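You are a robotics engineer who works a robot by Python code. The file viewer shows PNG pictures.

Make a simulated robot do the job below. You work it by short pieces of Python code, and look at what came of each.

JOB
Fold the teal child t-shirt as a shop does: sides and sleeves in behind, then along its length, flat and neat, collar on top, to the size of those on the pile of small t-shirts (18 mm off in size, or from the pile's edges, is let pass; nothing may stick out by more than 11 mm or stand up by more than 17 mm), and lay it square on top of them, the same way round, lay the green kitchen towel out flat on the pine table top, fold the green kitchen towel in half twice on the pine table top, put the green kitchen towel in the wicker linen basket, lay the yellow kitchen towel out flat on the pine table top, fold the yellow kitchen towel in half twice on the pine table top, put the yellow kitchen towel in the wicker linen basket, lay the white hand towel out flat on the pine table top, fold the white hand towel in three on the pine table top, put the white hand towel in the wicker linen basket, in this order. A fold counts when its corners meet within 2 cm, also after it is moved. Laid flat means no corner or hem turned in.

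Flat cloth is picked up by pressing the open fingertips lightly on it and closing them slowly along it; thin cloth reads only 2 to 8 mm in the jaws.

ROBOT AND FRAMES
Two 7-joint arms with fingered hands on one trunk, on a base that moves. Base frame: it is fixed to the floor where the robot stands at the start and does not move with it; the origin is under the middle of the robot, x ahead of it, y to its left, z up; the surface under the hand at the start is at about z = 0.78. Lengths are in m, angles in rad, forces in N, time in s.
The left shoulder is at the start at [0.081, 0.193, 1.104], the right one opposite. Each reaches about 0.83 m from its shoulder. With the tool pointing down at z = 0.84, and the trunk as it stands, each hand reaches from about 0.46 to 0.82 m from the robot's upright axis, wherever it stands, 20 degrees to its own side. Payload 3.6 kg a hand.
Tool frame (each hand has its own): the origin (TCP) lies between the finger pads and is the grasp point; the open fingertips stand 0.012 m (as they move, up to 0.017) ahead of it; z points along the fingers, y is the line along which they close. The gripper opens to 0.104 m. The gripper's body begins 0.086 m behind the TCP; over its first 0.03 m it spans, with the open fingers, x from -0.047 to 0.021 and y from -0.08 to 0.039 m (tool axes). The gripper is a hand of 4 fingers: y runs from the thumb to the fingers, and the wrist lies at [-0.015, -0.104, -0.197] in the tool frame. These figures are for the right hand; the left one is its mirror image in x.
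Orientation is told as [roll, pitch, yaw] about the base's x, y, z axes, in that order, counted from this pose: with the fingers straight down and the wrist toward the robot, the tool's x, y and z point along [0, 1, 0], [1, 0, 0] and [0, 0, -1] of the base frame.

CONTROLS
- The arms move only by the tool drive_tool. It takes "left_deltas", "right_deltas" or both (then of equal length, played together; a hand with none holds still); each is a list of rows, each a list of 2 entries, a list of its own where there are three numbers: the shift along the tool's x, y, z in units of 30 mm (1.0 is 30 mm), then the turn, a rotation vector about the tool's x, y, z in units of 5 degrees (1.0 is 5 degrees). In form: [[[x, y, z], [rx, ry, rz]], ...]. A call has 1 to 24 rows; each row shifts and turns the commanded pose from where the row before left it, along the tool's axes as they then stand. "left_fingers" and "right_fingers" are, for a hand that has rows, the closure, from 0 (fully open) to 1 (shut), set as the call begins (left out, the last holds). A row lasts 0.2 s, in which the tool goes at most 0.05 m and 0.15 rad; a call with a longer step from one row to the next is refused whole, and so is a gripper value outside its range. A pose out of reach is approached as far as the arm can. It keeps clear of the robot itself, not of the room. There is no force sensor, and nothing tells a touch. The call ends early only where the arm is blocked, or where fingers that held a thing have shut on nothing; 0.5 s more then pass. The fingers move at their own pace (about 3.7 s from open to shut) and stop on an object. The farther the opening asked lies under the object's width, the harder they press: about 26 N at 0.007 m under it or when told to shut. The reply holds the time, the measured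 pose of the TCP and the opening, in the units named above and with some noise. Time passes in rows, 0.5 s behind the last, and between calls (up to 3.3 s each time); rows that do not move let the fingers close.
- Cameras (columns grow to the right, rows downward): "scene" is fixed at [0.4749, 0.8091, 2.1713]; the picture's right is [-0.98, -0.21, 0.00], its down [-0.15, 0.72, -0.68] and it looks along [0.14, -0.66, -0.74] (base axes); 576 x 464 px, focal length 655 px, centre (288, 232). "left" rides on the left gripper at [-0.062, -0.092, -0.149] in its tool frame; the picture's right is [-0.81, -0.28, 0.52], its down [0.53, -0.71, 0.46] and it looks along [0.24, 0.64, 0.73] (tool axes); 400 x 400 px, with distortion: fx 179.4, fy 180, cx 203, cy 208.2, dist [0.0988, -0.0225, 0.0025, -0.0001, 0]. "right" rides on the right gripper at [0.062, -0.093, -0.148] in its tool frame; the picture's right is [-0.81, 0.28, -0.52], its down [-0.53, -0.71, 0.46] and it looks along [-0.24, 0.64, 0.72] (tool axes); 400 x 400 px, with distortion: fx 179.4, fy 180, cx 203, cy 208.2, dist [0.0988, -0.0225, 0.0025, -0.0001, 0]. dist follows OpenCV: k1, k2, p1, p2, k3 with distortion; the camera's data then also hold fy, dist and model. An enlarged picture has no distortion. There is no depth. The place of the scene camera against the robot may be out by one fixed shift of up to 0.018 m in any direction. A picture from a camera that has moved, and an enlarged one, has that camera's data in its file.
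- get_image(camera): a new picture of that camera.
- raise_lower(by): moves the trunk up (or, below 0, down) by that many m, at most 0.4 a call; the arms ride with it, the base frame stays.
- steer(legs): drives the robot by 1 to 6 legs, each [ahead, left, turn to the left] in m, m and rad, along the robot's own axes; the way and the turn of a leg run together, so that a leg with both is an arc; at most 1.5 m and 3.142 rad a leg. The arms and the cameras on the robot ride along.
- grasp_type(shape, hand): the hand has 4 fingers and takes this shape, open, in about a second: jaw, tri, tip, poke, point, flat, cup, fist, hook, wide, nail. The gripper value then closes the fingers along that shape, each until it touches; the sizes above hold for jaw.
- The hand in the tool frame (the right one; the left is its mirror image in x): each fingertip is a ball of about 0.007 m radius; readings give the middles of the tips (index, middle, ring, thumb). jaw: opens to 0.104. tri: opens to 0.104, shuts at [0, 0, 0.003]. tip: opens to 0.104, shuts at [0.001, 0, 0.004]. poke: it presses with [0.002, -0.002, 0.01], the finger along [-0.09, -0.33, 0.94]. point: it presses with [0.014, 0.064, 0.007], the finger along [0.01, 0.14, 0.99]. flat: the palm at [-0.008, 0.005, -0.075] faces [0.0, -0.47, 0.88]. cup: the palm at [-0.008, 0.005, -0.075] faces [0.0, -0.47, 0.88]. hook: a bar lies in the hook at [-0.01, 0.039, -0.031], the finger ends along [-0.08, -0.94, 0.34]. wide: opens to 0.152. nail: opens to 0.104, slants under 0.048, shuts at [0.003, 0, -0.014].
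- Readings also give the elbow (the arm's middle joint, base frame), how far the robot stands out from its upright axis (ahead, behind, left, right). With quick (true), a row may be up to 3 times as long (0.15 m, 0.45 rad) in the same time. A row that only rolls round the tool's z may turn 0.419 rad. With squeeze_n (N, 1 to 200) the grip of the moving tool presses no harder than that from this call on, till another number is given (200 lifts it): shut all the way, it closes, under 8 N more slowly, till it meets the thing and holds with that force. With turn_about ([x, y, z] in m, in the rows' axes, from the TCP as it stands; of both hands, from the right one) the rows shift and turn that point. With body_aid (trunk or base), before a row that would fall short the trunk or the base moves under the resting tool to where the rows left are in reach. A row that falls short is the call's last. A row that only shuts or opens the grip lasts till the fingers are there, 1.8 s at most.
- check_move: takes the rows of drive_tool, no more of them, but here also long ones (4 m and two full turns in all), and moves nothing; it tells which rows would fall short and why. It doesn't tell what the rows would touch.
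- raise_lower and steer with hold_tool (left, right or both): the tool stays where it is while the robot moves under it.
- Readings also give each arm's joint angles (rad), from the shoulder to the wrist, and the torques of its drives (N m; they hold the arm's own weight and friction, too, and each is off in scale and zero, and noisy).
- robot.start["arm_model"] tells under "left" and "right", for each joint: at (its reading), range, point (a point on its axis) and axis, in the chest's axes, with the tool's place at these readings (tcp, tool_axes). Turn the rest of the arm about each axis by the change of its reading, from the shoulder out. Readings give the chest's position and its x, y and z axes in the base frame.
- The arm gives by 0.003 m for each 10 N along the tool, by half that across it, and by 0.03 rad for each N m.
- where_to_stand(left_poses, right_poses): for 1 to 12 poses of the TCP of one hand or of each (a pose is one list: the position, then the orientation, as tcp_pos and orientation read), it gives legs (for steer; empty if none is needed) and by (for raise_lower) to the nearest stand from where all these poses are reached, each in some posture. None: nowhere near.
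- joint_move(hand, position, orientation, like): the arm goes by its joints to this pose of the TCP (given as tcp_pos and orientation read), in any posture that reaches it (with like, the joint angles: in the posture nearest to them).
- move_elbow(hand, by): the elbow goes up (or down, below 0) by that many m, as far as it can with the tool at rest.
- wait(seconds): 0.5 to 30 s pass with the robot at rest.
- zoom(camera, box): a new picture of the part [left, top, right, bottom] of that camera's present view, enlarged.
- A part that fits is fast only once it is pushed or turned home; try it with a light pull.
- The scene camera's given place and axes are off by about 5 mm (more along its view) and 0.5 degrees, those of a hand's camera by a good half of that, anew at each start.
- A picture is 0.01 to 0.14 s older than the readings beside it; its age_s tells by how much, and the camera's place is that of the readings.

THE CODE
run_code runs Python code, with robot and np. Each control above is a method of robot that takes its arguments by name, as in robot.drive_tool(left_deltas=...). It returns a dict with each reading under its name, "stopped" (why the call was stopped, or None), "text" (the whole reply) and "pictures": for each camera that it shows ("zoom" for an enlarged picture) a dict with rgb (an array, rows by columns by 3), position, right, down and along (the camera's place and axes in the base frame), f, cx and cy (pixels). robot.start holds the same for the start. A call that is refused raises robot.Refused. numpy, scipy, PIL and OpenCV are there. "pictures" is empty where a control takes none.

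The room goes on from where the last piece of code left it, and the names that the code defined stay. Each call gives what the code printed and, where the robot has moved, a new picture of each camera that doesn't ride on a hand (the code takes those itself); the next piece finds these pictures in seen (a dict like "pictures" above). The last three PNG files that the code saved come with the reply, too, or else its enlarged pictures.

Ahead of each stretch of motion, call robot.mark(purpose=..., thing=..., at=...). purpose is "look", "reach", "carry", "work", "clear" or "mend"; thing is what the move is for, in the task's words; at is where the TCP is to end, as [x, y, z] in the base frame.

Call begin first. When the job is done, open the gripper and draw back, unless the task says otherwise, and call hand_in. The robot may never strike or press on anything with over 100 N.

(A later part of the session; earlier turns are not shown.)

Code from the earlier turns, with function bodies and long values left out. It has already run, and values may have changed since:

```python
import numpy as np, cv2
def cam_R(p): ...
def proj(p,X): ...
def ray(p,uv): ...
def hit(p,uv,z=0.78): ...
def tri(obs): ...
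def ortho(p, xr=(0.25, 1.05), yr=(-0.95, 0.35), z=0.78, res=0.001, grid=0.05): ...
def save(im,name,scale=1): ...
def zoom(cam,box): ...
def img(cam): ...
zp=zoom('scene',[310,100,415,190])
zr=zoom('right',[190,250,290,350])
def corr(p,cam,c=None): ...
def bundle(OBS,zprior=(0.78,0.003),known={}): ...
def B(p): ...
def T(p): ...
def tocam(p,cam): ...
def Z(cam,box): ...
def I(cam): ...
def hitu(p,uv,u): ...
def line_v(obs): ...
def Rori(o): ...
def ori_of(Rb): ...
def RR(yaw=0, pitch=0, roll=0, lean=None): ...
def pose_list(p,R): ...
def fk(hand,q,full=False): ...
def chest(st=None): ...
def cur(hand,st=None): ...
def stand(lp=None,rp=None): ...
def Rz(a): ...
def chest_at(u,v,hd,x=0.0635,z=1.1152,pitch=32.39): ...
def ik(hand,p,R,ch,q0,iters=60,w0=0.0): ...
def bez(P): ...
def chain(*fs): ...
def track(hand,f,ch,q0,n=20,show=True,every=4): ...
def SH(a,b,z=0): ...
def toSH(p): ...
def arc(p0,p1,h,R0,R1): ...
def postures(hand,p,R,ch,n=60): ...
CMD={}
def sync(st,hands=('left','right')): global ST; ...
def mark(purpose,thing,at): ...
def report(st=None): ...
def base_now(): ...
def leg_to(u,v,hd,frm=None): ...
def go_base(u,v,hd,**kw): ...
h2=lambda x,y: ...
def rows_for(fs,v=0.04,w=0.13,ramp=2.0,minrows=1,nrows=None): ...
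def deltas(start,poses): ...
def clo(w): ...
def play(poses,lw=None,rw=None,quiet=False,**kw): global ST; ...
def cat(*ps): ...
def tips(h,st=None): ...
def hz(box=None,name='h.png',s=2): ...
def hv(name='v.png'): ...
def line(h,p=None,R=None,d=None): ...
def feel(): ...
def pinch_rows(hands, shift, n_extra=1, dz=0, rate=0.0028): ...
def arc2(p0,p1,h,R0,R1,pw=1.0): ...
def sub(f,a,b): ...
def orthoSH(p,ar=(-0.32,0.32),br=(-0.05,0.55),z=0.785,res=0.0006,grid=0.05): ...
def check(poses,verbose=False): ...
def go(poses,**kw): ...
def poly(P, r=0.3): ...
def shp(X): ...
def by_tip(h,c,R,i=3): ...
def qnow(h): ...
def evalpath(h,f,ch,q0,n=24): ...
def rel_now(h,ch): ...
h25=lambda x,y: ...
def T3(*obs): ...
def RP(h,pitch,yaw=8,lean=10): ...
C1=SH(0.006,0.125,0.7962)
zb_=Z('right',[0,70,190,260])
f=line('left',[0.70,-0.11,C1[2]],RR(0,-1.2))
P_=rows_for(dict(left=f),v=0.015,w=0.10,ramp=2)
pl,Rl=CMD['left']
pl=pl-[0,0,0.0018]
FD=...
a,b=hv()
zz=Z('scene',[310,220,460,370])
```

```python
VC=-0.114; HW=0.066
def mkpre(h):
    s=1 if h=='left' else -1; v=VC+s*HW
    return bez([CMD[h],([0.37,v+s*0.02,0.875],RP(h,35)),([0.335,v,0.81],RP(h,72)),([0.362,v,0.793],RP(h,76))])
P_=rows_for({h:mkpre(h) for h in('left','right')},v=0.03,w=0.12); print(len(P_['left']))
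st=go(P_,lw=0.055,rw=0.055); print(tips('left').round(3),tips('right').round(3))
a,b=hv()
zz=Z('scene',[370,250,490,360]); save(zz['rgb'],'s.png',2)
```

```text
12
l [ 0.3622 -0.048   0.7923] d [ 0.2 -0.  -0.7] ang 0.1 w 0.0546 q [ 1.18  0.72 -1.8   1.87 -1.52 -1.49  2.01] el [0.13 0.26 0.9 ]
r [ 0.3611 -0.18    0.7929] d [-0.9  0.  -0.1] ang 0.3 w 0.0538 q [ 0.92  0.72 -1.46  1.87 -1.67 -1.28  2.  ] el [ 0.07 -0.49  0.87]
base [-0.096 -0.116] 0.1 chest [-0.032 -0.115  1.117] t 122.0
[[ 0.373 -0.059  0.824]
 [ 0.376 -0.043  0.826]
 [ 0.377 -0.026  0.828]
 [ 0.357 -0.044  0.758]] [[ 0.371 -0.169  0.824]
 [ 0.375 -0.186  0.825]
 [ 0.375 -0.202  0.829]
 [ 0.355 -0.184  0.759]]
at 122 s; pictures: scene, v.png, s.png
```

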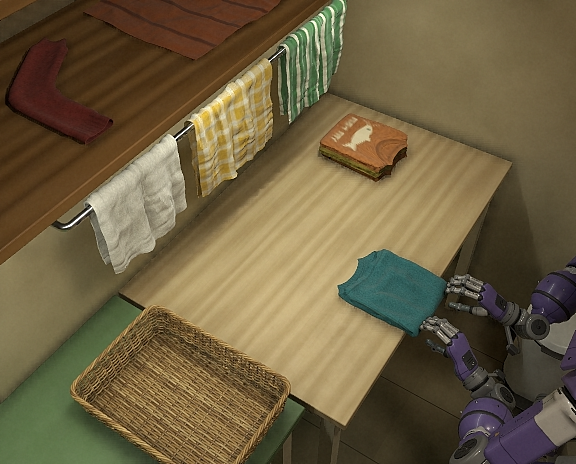

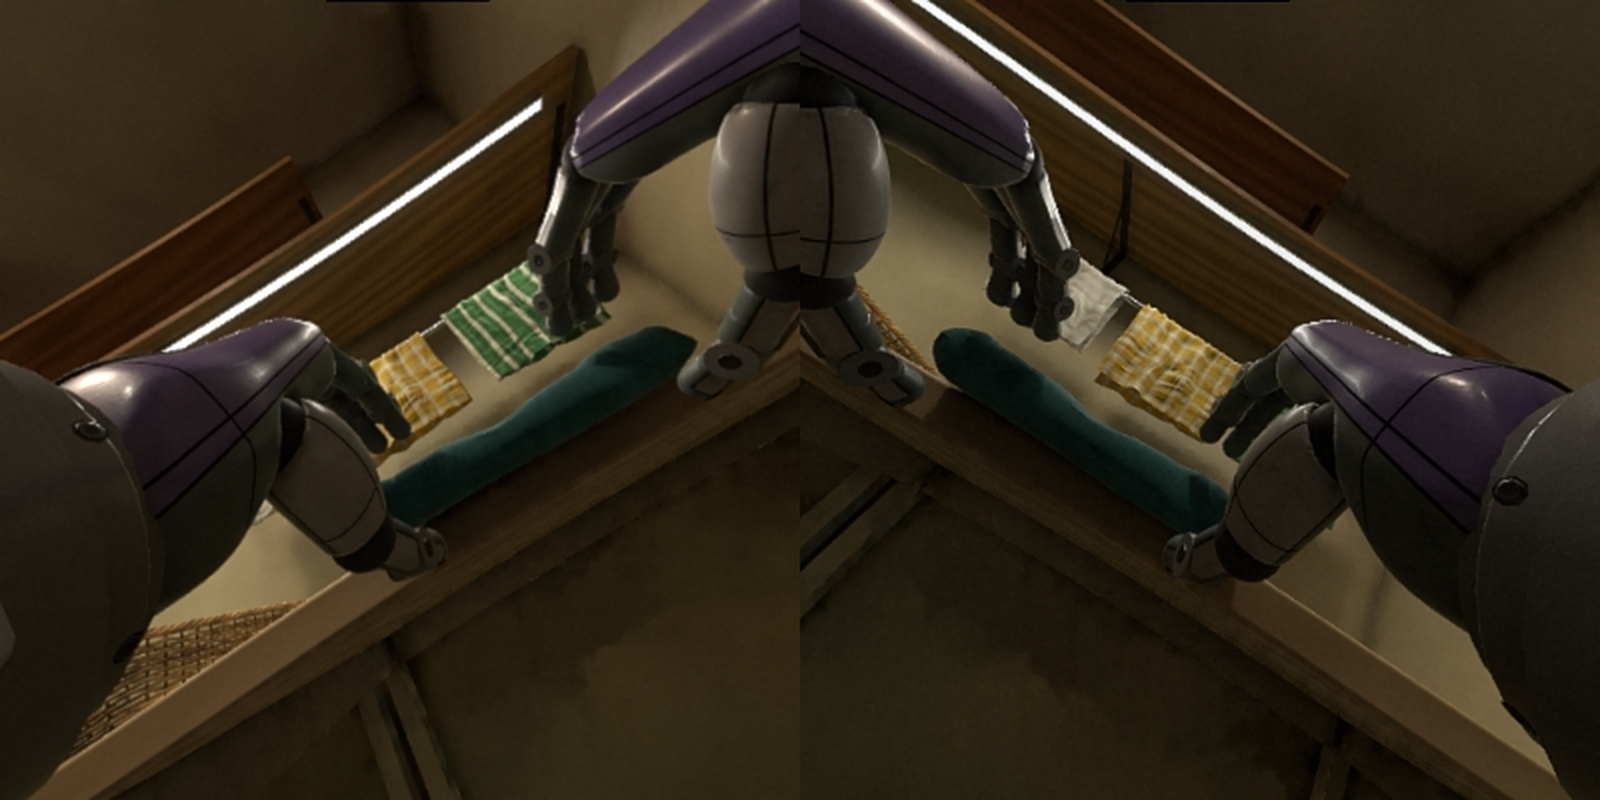

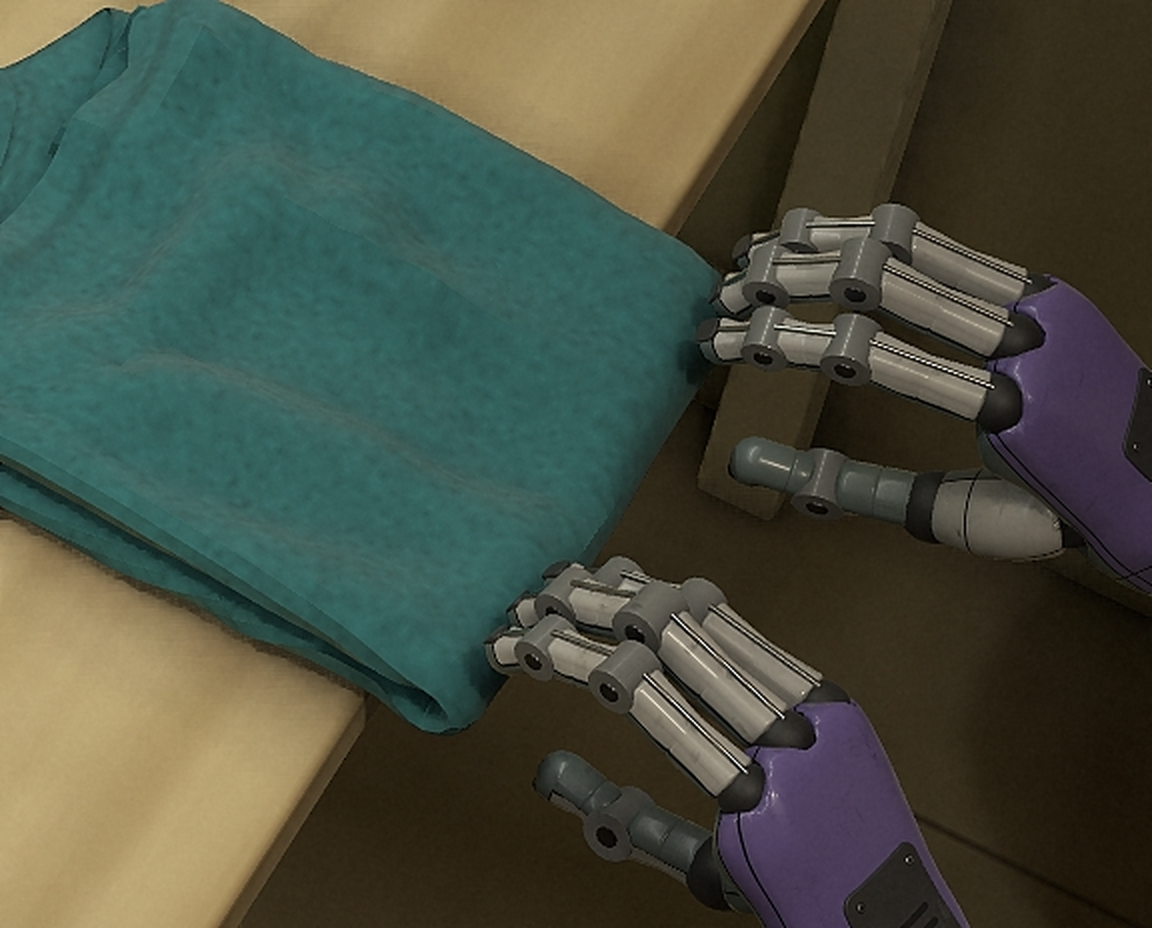

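```python
P_=rows_for({h:line(h,[0.403,VC+s*HW,0.792],RP(h,86)) for h,s in(('left',1),('right',-1))},v=0.012,w=0.08)
st=go(P_); print(tips('left').round(3),tips('right').round(3))
st=play({h:[CMD[h]]*6 for h in('left','right')},lw=0,rw=0); feel()
a,b=hv()
zz=Z('scene',[335,240,475,360]); save(zz['rgb'],'s.png',2)
```

```text
l [ 0.4031 -0.0485  0.7916] d [ 0.1 -0.5 -0.4] ang 0.1 w 0.0546 q [ 1.22  0.62 -1.79  1.61 -1.62 -1.55  2.15] el [0.15 0.23 0.89]
r [ 0.403  -0.18    0.7927] d [-0.   0.   0.7] ang 0.1 w 0.0538 q [ 1.    0.62 -1.47  1.61 -1.8  -1.36  2.17] el [ 0.1  -0.47  0.86]
base [-0.096 -0.116] 0.1 chest [-0.032 -0.115  1.117] t 123.7
[[ 0.408 -0.06   0.825]
 [ 0.411 -0.044  0.827]
 [ 0.412 -0.026  0.83 ]
 [ 0.404 -0.044  0.757]] [[ 0.408 -0.169  0.825]
 [ 0.411 -0.186  0.827]
 [ 0.41  -0.202  0.831]
 [ 0.403 -0.184  0.758]]
l [ 0.4026 -0.0485  0.7919] d [-0.4 -0.5 -0.1] ang 0.1 w 0.0 q [ 1.22  0.62 -1.79  1.61 -1.62 -1.55  2.15] el [0.15 0.23 0.89]
r [ 0.4024 -0.1799  0.7925] d [-0.6  0.1  0.5] ang 0.1 w 0.0 q [ 1.    0.62 -1.47  1.61 -1.8  -1.36  2.17] el [ 0.1  -0.47  0.86]
base [-0.096 -0.116] 0.1 chest [-0.033 -0.115  1.117] t 127.3
l tips [[-5.6, 4.4, 5.2], [13.5, 3.6, 5.1], [28.5, 0.6, 1.5], [1.6, -12.7, 3.7]] tq [9.11, 2.91, 3.0, 3.09, 0.01, -0.42, 0.07] tipz [0.7881 0.7897 0.7889 0.7722]
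r tips [[6.2, 4.2, 3.9], [-14.8, 3.2, 4.6], [-27.9, 0.7, 0.9], [0.1, -14.4, 3.2]] tq [6.29, 2.75, 2.84, 5.04, -0.28, -0.56, 0.09] tipz [0.7885 0.7901 0.7896 0.771 ]
at 130 s; pictures: scene, v.png, s.png
```

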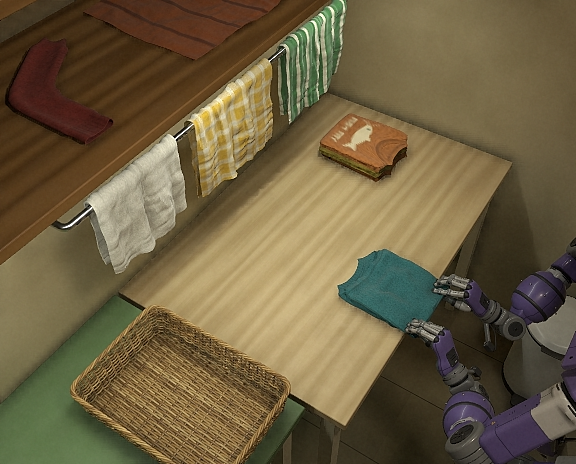

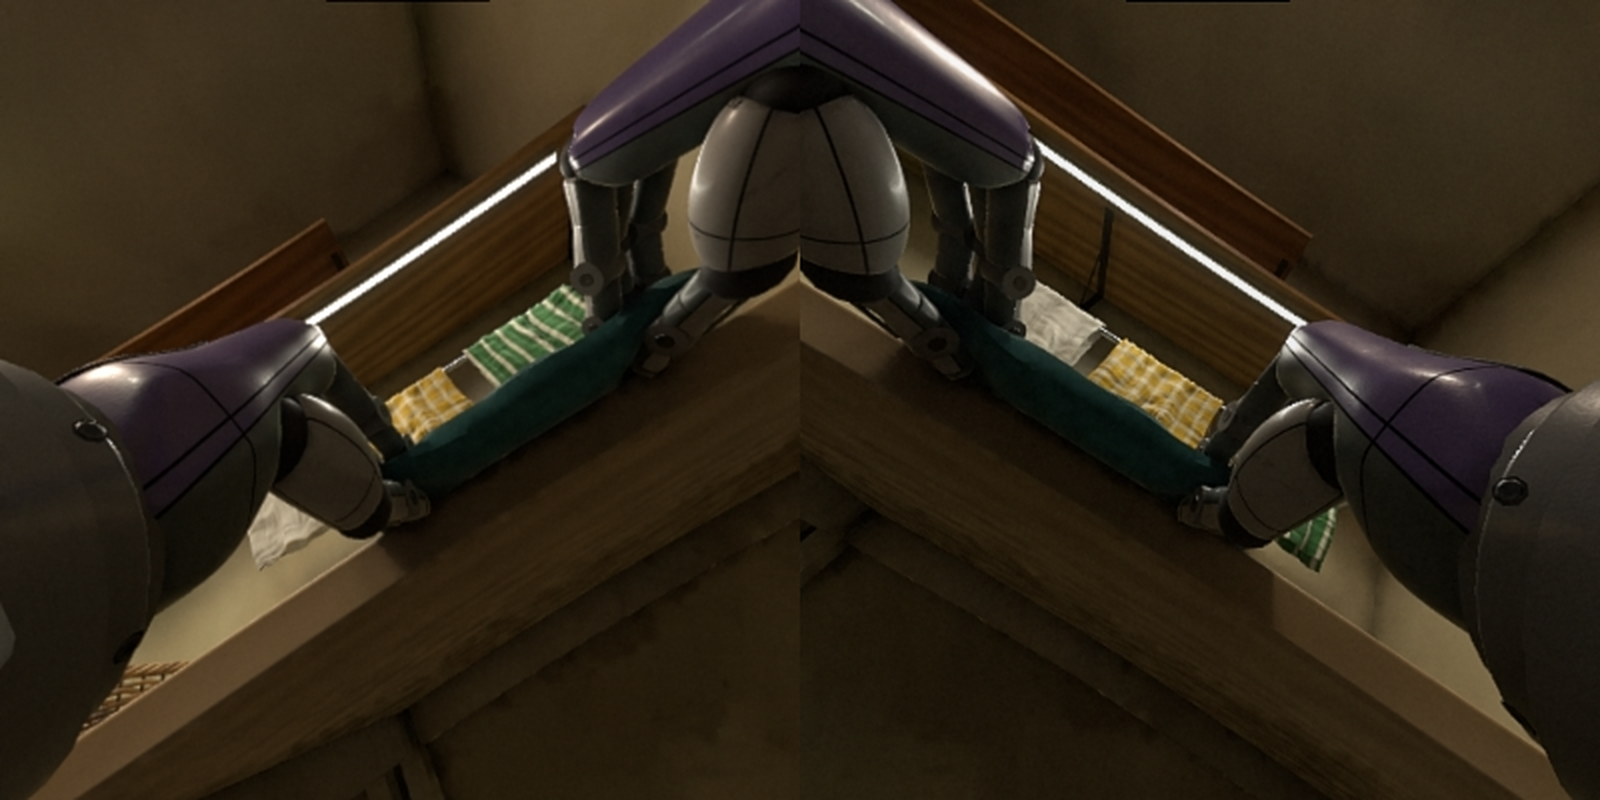

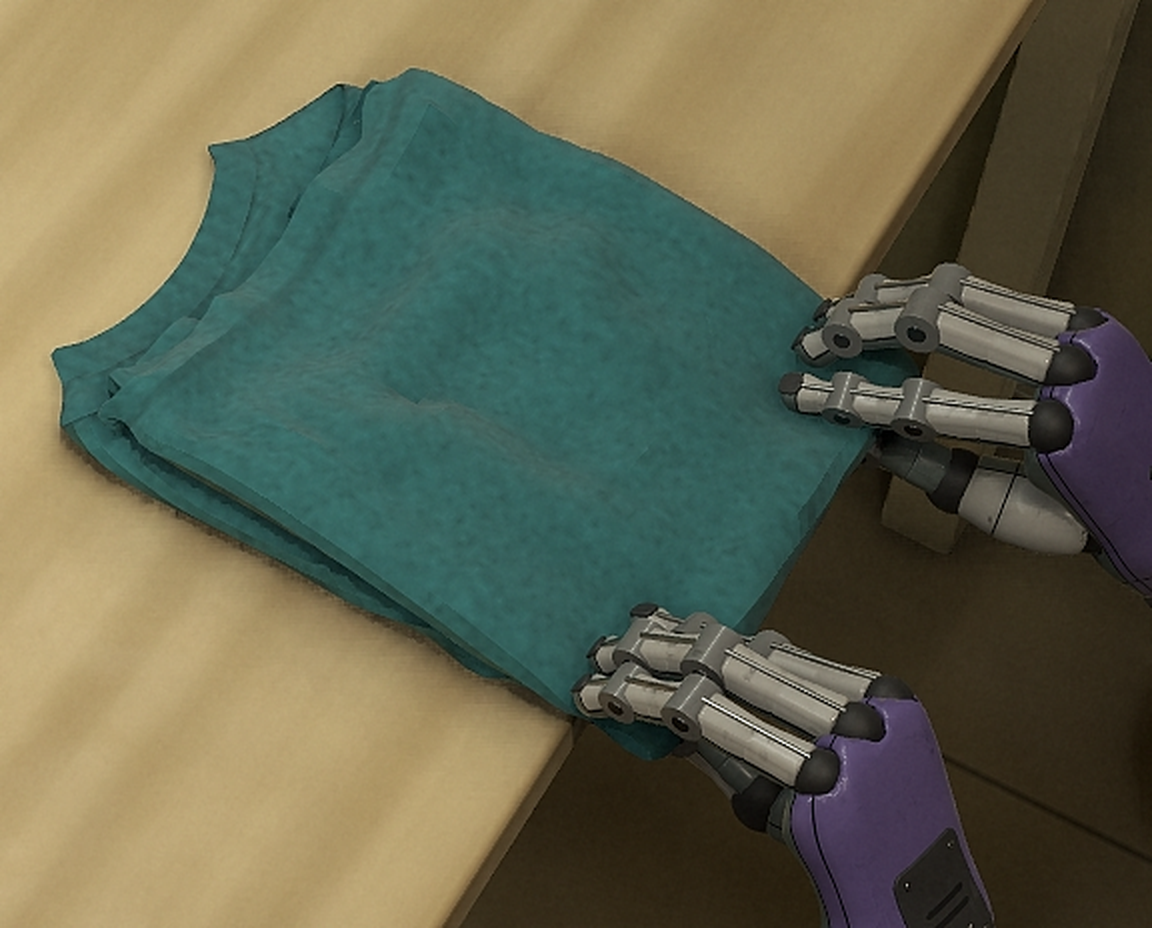

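```python
def lift(h):
    v=VC+(1 if h=='left' else -1)*HW
    return bez([CMD[h],([0.398,v,0.86],RP(h,76)),([0.45,v,1.0],RP(h,35)),([0.56,v,1.075],RP(h,12))])
mark('carry','teal child t-shirt',[0.935,-0.577,0.88])
P_=rows_for({h:lift(h) for h in('left','right')},v=0.025,w=0.09); print(len(P_['left']))
st=go(P_)
a,b=hv()
zz=Z('scene',[330,150,490,330]); save(zz['rgb'],'s.png',2)
```

```text
17
l [ 0.5603 -0.048   1.0754] d [0.3 0.  0.4] ang 0.2 w 0.0 q [ 2.24  0.59 -1.27  1.57  1.11 -1.24  0.89] el [0.26 0.23 1.14]
r [ 0.5591 -0.1796  1.0753] d [-0.9  0.4  0.3] ang 0.3 w 0.0 q [ 2.04  0.5  -0.97  1.57  0.94 -1.43  0.78] el [ 0.27 -0.44  1.09]
base [-0.096 -0.116] 0.1 chest [-0.032 -0.115  1.115] t 133.6
at 134 s; pictures: scene, v.png, s.png
```

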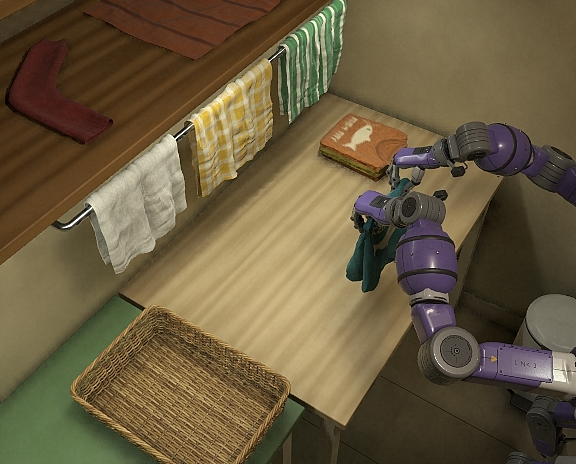

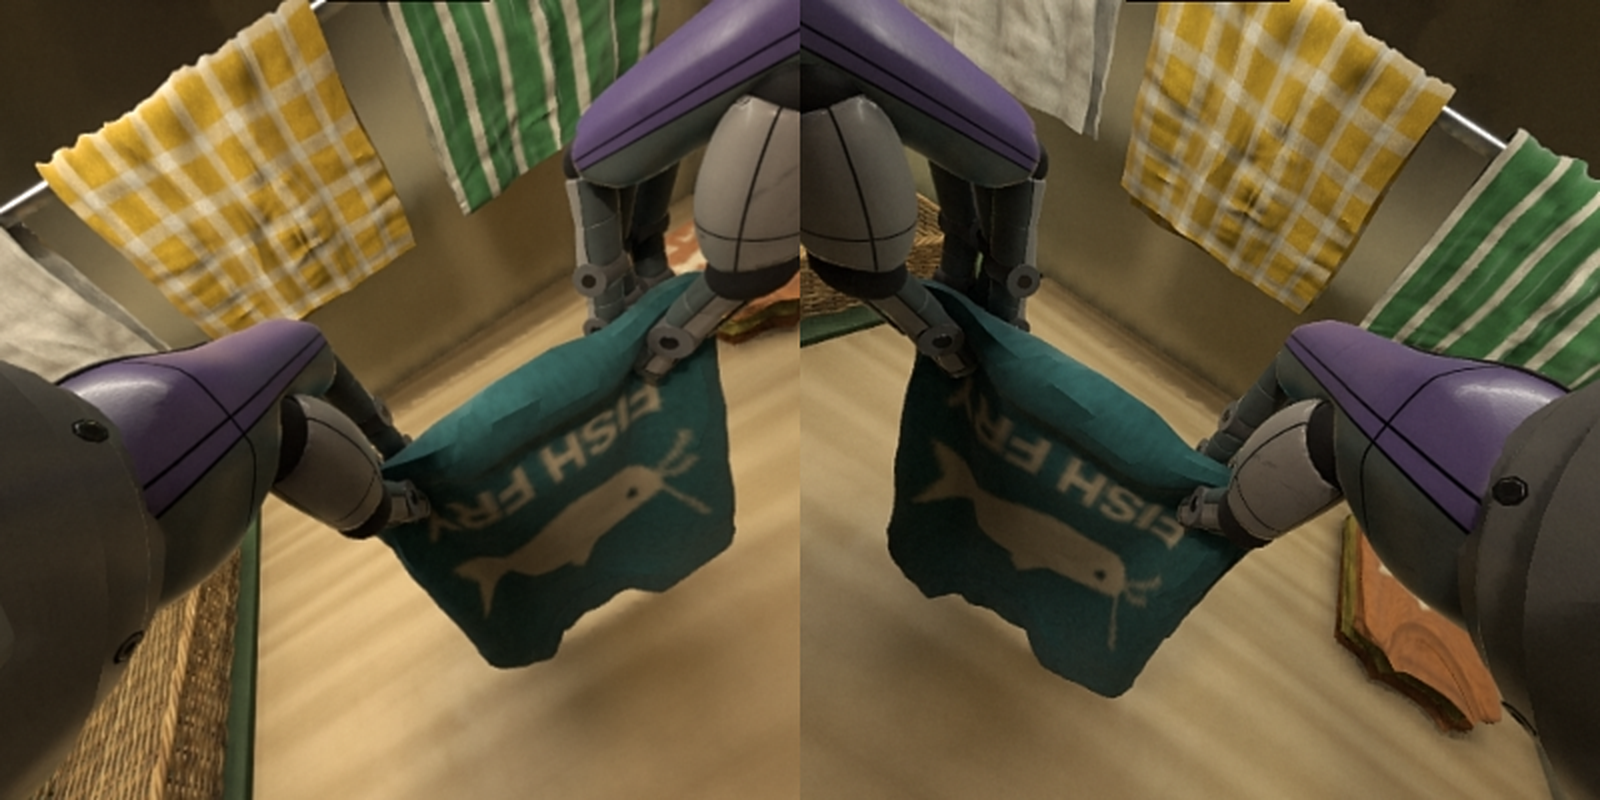

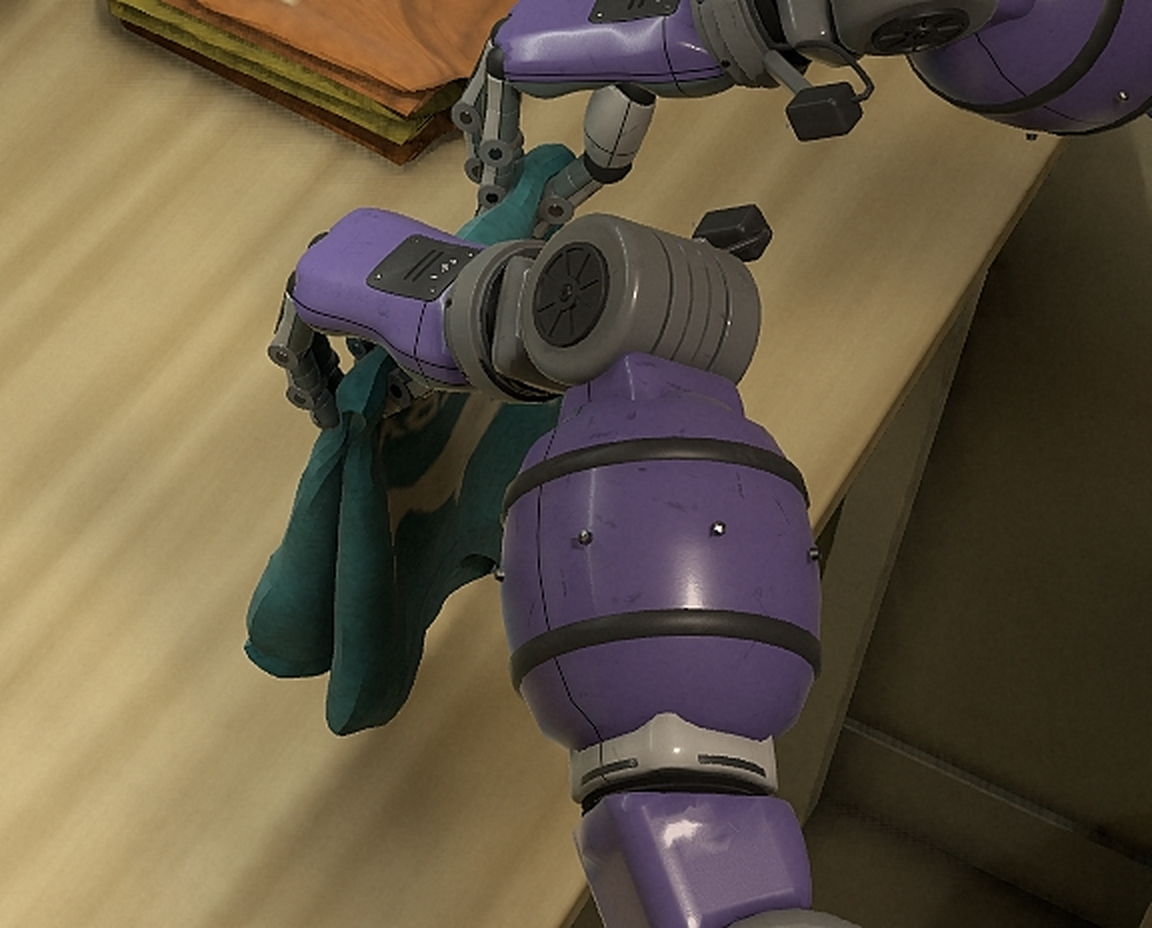

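```python
def pre_steer(pose,goal,now=None):
    # world pose now that becomes `pose` after the base has gone to goal
    now=base_now() if now is None else now
    Rr=Rz(now[2]-goal[2]); p=Rr@(np.array(pose[0])-[goal[0],goal[1],0])+[now[0],now[1],0]
    return p,Rr@pose[1]
def post_steer(p,goal):
    now=base_now(); return Rz(goal[2]-now[2])@(np.array(p)-[now[0],now[1],0])+[goal[0],goal[1],0]
VP=-0.576
for G in[(0.32,-0.245,-20),(0.30,-0.22,-28),(0.33,-0.22,-28)]:
  ch=chest_at(*G); chn=chest()
  for h,s in(('left',1),('right',-1)):
    v=VP+s*HW; w0=([0.67,v,1.085],RP(h,10))
    q,w,m,ms,o=evalpath(h,bez([CMD[h],pre_steer(w0,G)]),chn,qnow(h),12)
    f=poly([w0,([0.85,v,0.965],RP(h,6)),([0.925,v,0.885],RP(h,0)),([0.975,v,0.87],RP(h,10))])
    q2,w2,m2,ms2,o2=evalpath(h,f,ch,q,20)
    print(G,h,w,m,ms,w2,m2,ms2,'elb',o2[0][1][3].round(2),o2[10][1][3].round(2),o2[-1][1][3].round(2),'min v',min(x[1][3][1] for x in o2).round(3),o2[0][0].round(2))
zb=Z('scene',[490,280,576,400]); save(zb['rgb'],'a.png',1.5)
```

```text
(0.32, -0.245, -20) left 0.0 0.02 (np.float64(1.0), 6) 0.0 0.02 (np.float64(0.0), 6) elb [ 0.72 -0.22  1.22] [ 0.77 -0.16  1.11] [ 0.76 -0.17  1.08] min v -0.224 [ 2.48 -0.02 -1.32  1.91  1.18 -1.98  2.03]
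(0.32, -0.245, -20) right 0.0 0.46 (np.float64(1.0), 4) 0.0 0.47 (np.float64(0.0), 4) elb [ 0.31 -0.77  1.09] [ 0.5  -0.7   1.03] [ 0.56 -0.64  1.02] min v -0.766 [ 1.73  1.34 -0.56  2.05  1.74 -1.32  0.26]
(0.3, -0.22, -28) left 0.0 0.02 (np.float64(0.92), 6) 0.0 0.03 (np.float64(0.0), 6) elb [ 0.72 -0.22  1.22] [ 0.77 -0.16  1.11] [ 0.76 -0.17  1.08] min v -0.223 [ 2.48  0.1  -1.37  1.89  1.17 -1.98  2.02]
(0.3, -0.22, -28) right 0.0 0.58 (np.float64(0.0), 6) 0.04 0.01 (np.float64(0.7), 4) elb [ 0.32 -0.74  1.08] [ 0.5  -0.64  1.05] [ 0.57 -0.54  1.08] min v -0.738 [ 1.85  1.02 -0.67  1.84  1.62 -1.41  0.18]
(0.33, -0.22, -28) left 0.0 0.02 (np.float64(0.92), 6) 0.0 0.03 (np.float64(0.0), 6) elb [ 0.74 -0.23  1.23] [ 0.8  -0.16  1.12] [ 0.79 -0.17  1.09] min v -0.234 [ 2.54  0.05 -1.39  1.92  1.25 -1.98  2.12]
(0.33, -0.22, -28) right 0.0 0.58 (np.float64(0.08), 6) 0.004 -0.07 (np.float64(0.95), 4) elb [ 0.32 -0.74  1.08] [ 0.5  -0.67  1.04] [ 0.59 -0.57  1.08] min v -0.74 [ 1.81  1.12 -0.62  1.92  1.68 -1.4   0.18]
at 134 s; pictures: a.png
```

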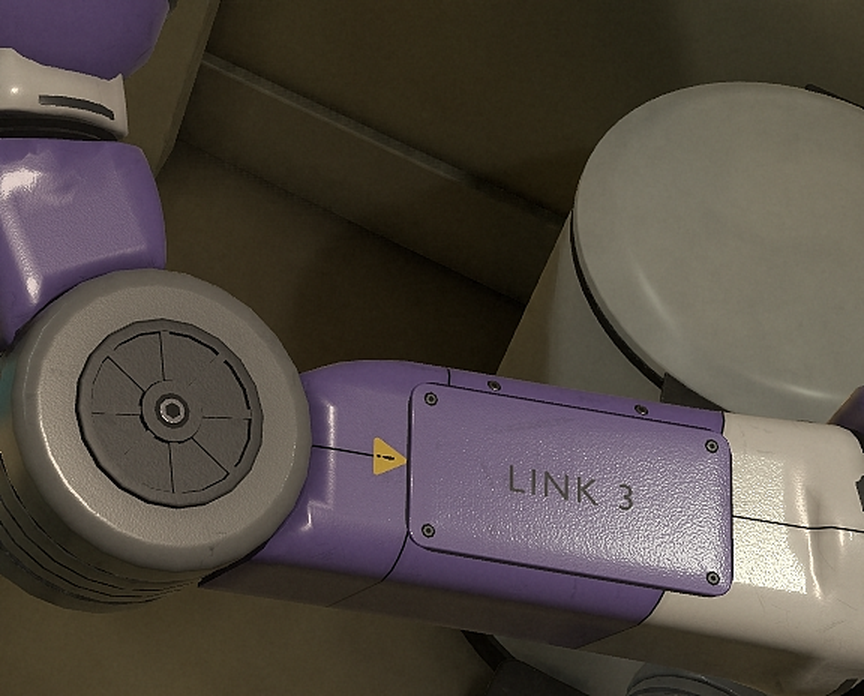

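```python
def interp_base(G1,G2,s): return tuple(np.array(G1)*(1-s)+np.array(G2)*s)
for G1,G2 in[((0.17,-0.185,-15),(0.32,-0.245,-18)),((0.19,-0.19,-22),(0.33,-0.245,-22))]:
  for h,s in(('left',1),('right',-1)):
    v=VP+s*HW; w0=([0.67,v,1.085],RP(h,8)); w1=([0.79,v,0.995],RP(h,6))
    q,w,m,ms,o=evalpath(h,bez([CMD[h],pre_steer(w0,G1)]),chest(),qnow(h),12)
    q1,w1_,m1,ms1,o1=evalpath(h,bez([w0,w1]),chest_at(*G1),q,8)
    q=q1; els=[]
    for t in np.linspace(0,1,6):
        q,e,pts=ik(h,w1[0],w1[1],chest_at(*interp_base(G1,G2,t)),q); els.append(pts[3])
    f=poly([w1,([0.85,v,0.96],RP(h,5)),([0.925,v,0.885],RP(h,0)),([0.975,v,0.87],RP(h,10))])
    q2,w2,m2,ms2,o2=evalpath(h,f,chest_at(*G2),q,20)
    print(G1,h,(w,m,ms),(w1_,m1,ms1),(w2,m2,ms2),'elb',o1[0][1][3].round(2),els[-1].round(2),o2[-1][1][3].round(2))
```

```text
(0.17, -0.185, -15) left (np.float64(0.0), np.float64(0.25), (np.float64(1.0), 2)) (np.float64(0.0), np.float64(0.21), (np.float64(1.0), 2)) (np.float64(0.0), np.float64(0.3), (np.float64(0.0), 6)) elb [ 0.56 -0.17  1.19] [ 0.76 -0.17  1.14] [ 0.75 -0.17  1.07]
(0.17, -0.185, -15) right (np.float64(0.0), np.float64(0.55), (np.float64(1.0), 6)) (np.float64(0.0), np.float64(0.51), (np.float64(1.0), 4)) (np.float64(0.0), np.float64(0.54), (np.float64(1.0), 4)) elb [ 0.31 -0.68  1.09] [ 0.42 -0.75  1.05] [ 0.56 -0.65  1.02]
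(0.19, -0.19, -22) left (np.float64(0.0), np.float64(0.27), (np.float64(1.0), 6)) (np.float64(0.0), np.float64(0.27), (np.float64(0.0), 6)) (np.float64(0.0), np.float64(0.24), (np.float64(0.0), 6)) elb [ 0.61 -0.17  1.19] [ 0.78 -0.18  1.13] [ 0.78 -0.17  1.07]
(0.19, -0.19, -22) right (np.float64(0.0), np.float64(0.55), (np.float64(1.0), 6)) (np.float64(0.0), np.float64(0.5), (np.float64(1.0), 4)) (np.float64(0.0), np.float64(0.5), (np.float64(1.0), 4)) elb [ 0.31 -0.69  1.09] [ 0.42 -0.75  1.05] [ 0.56 -0.65  1.02]
at 134 s; pictures: none, as the robot has not moved
```

```python
G1=(0.18,-0.185,-17)
P_=rows_for({h:bez([CMD[h],pre_steer(([0.655,VP+s*HW,1.085],RP(h,8)),G1)]) for h,s in(('left',1),('right',-1))},v=0.022,w=0.08,ramp=3)
# keep the two hands as one rigid pair on the way
c0=(CMD['left'][0]+CMD['right'][0])/2; c1=pre_steer(([0.655,VP,1.085],np.eye(3)),G1)[0]; dy=base_now()[2]-G1[2]
def pair(c,yaw,pitch,hw=HW): return {h:(np.array(c)+Rz(yaw)@np.array([0,s*hw,0]),Rz(yaw)@RP(h,pitch)) for h,s in(('left',1),('right',-1))}
P_=rows_for({h:(lambda t,h=h:pair(c0+(c1-c0)*t,dy*t,12-4*t)[h]) for h in('left','right')},v=0.022,w=0.08,ramp=3)
st=go(P_)
print('right elbow after steer',post_steer(T(st['right_elbow']),G1).round(3),'stands',st['stands out'])
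```

```text
l [ 0.4535 -0.2869  1.0856] d [ 0.3 -0.   0.6] ang 0.2 w 0.0 q [ 2.46 -0.1  -1.43  1.38  1.07 -1.63  1.62] el [0.28 0.02 1.21]
r [ 0.4912 -0.4138  1.0854] d [-0.8 -0.8  0.4] ang 0.1 w 0.0 q [ 1.91  1.01 -0.69  1.49  1.54 -1.46  0.01] el [ 0.17 -0.56  1.09]
base [-0.096 -0.116] 0.1 chest [-0.032 -0.115  1.117] t 137.6
right elbow after steer [ 0.3   -0.689  1.088] stands [0.64, 0.28, 0.26, 0.52]
at 138 s; pictures: scene
```

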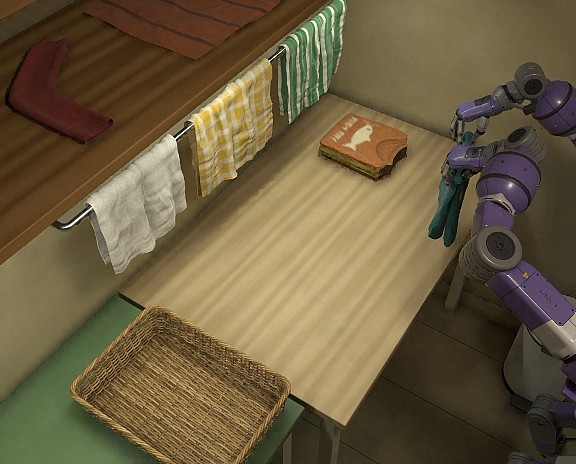

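```python
st=go_base(*G1); print(st['stands out'])
a,b=hv()
zz=Z('scene',[310,50,450,200]); save(zz['rgb'],'s.png',2)
```

```text
l [ 0.6532 -0.5078  1.0848] d [0. 0. 0.] ang 0.0 w 0.0 q [ 2.46 -0.1  -1.43  1.38  1.07 -1.63  1.62] el [ 0.57 -0.16  1.21]
r [ 0.6524 -0.6399  1.0849] d [0. 0. 0.] ang 0.0 w 0.0 q [ 1.91  1.01 -0.69  1.49  1.54 -1.46  0.01] el [ 0.3  -0.69  1.09]
base [ 0.177 -0.185] -17.1 chest [ 0.238 -0.202  1.117] t 140.4
[0.64, 0.28, 0.26, 0.52]
at 141 s; pictures: scene, v.png, s.png
```

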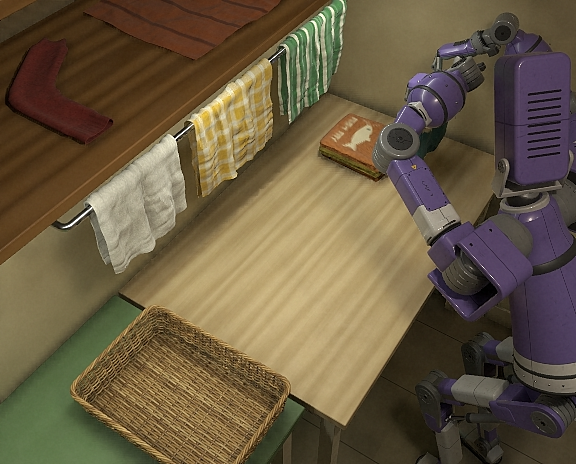

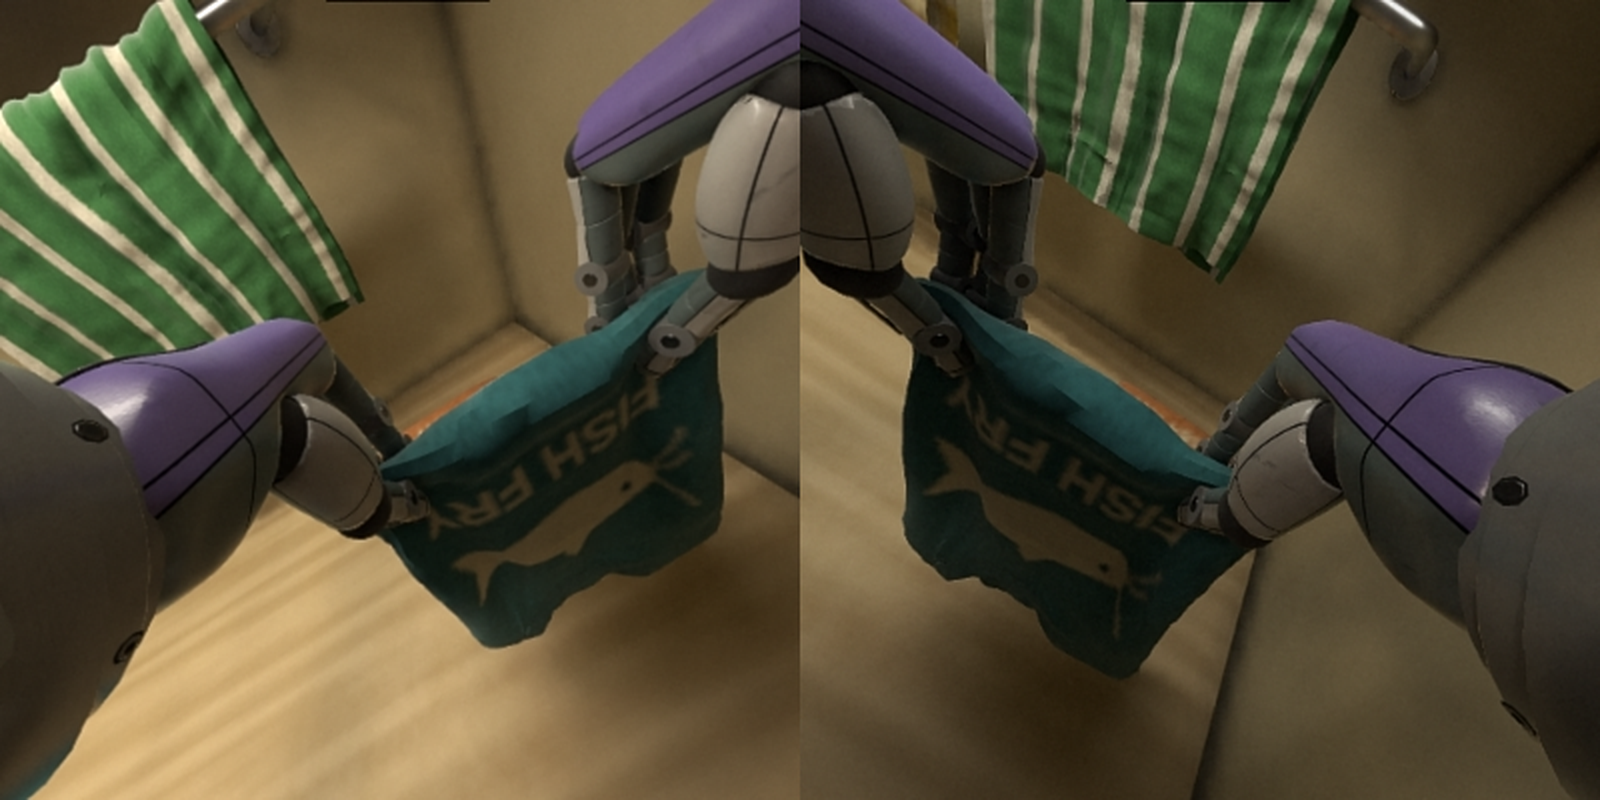

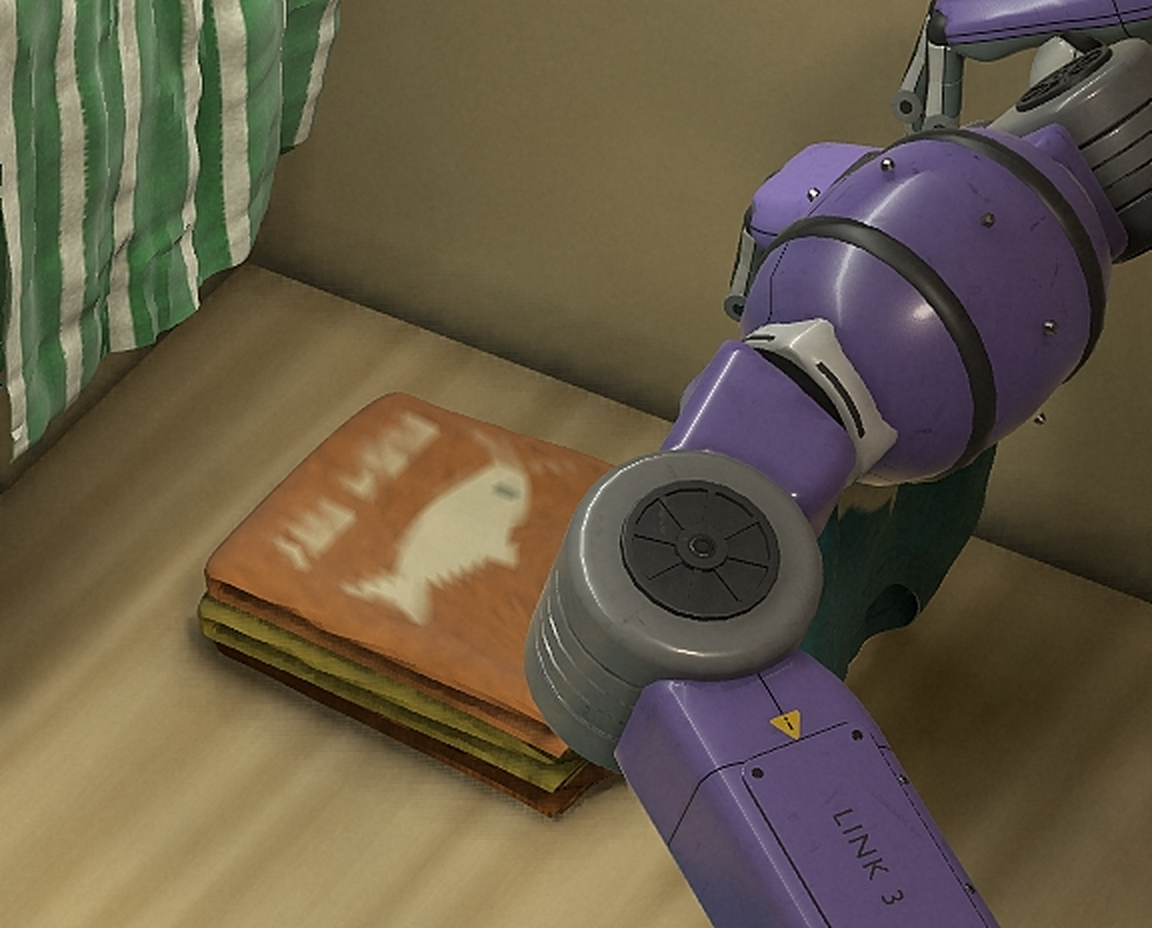

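```python
za=Z('left',[215,210,375,370]); zb_=Z('right',[40,210,200,370]); 
br=lambda im,g=1.8:np.clip(255*(im/255.)**(1/g),0,255).astype(np.uint8)
save(br(np.hstack([za['rgb'],zb_['rgb']])),'a.png',2)
gl=Z('left',[120,100,210,190]); gr=Z('right',[160,70,250,160]); save(br(np.hstack([gl['rgb'],gr['rgb']]),1.4),'b.png',2)
save(np.hstack([ortho(tocam(p,c),(0.68,0.99),(-0.72,-0.44),z=0.833,res=0.0004,grid=0.02) for p,c in((zp,'scene'),(zr,'right'))]),'o.png')
```

```text
at 141 s; pictures: a.png, b.png, o.png
```

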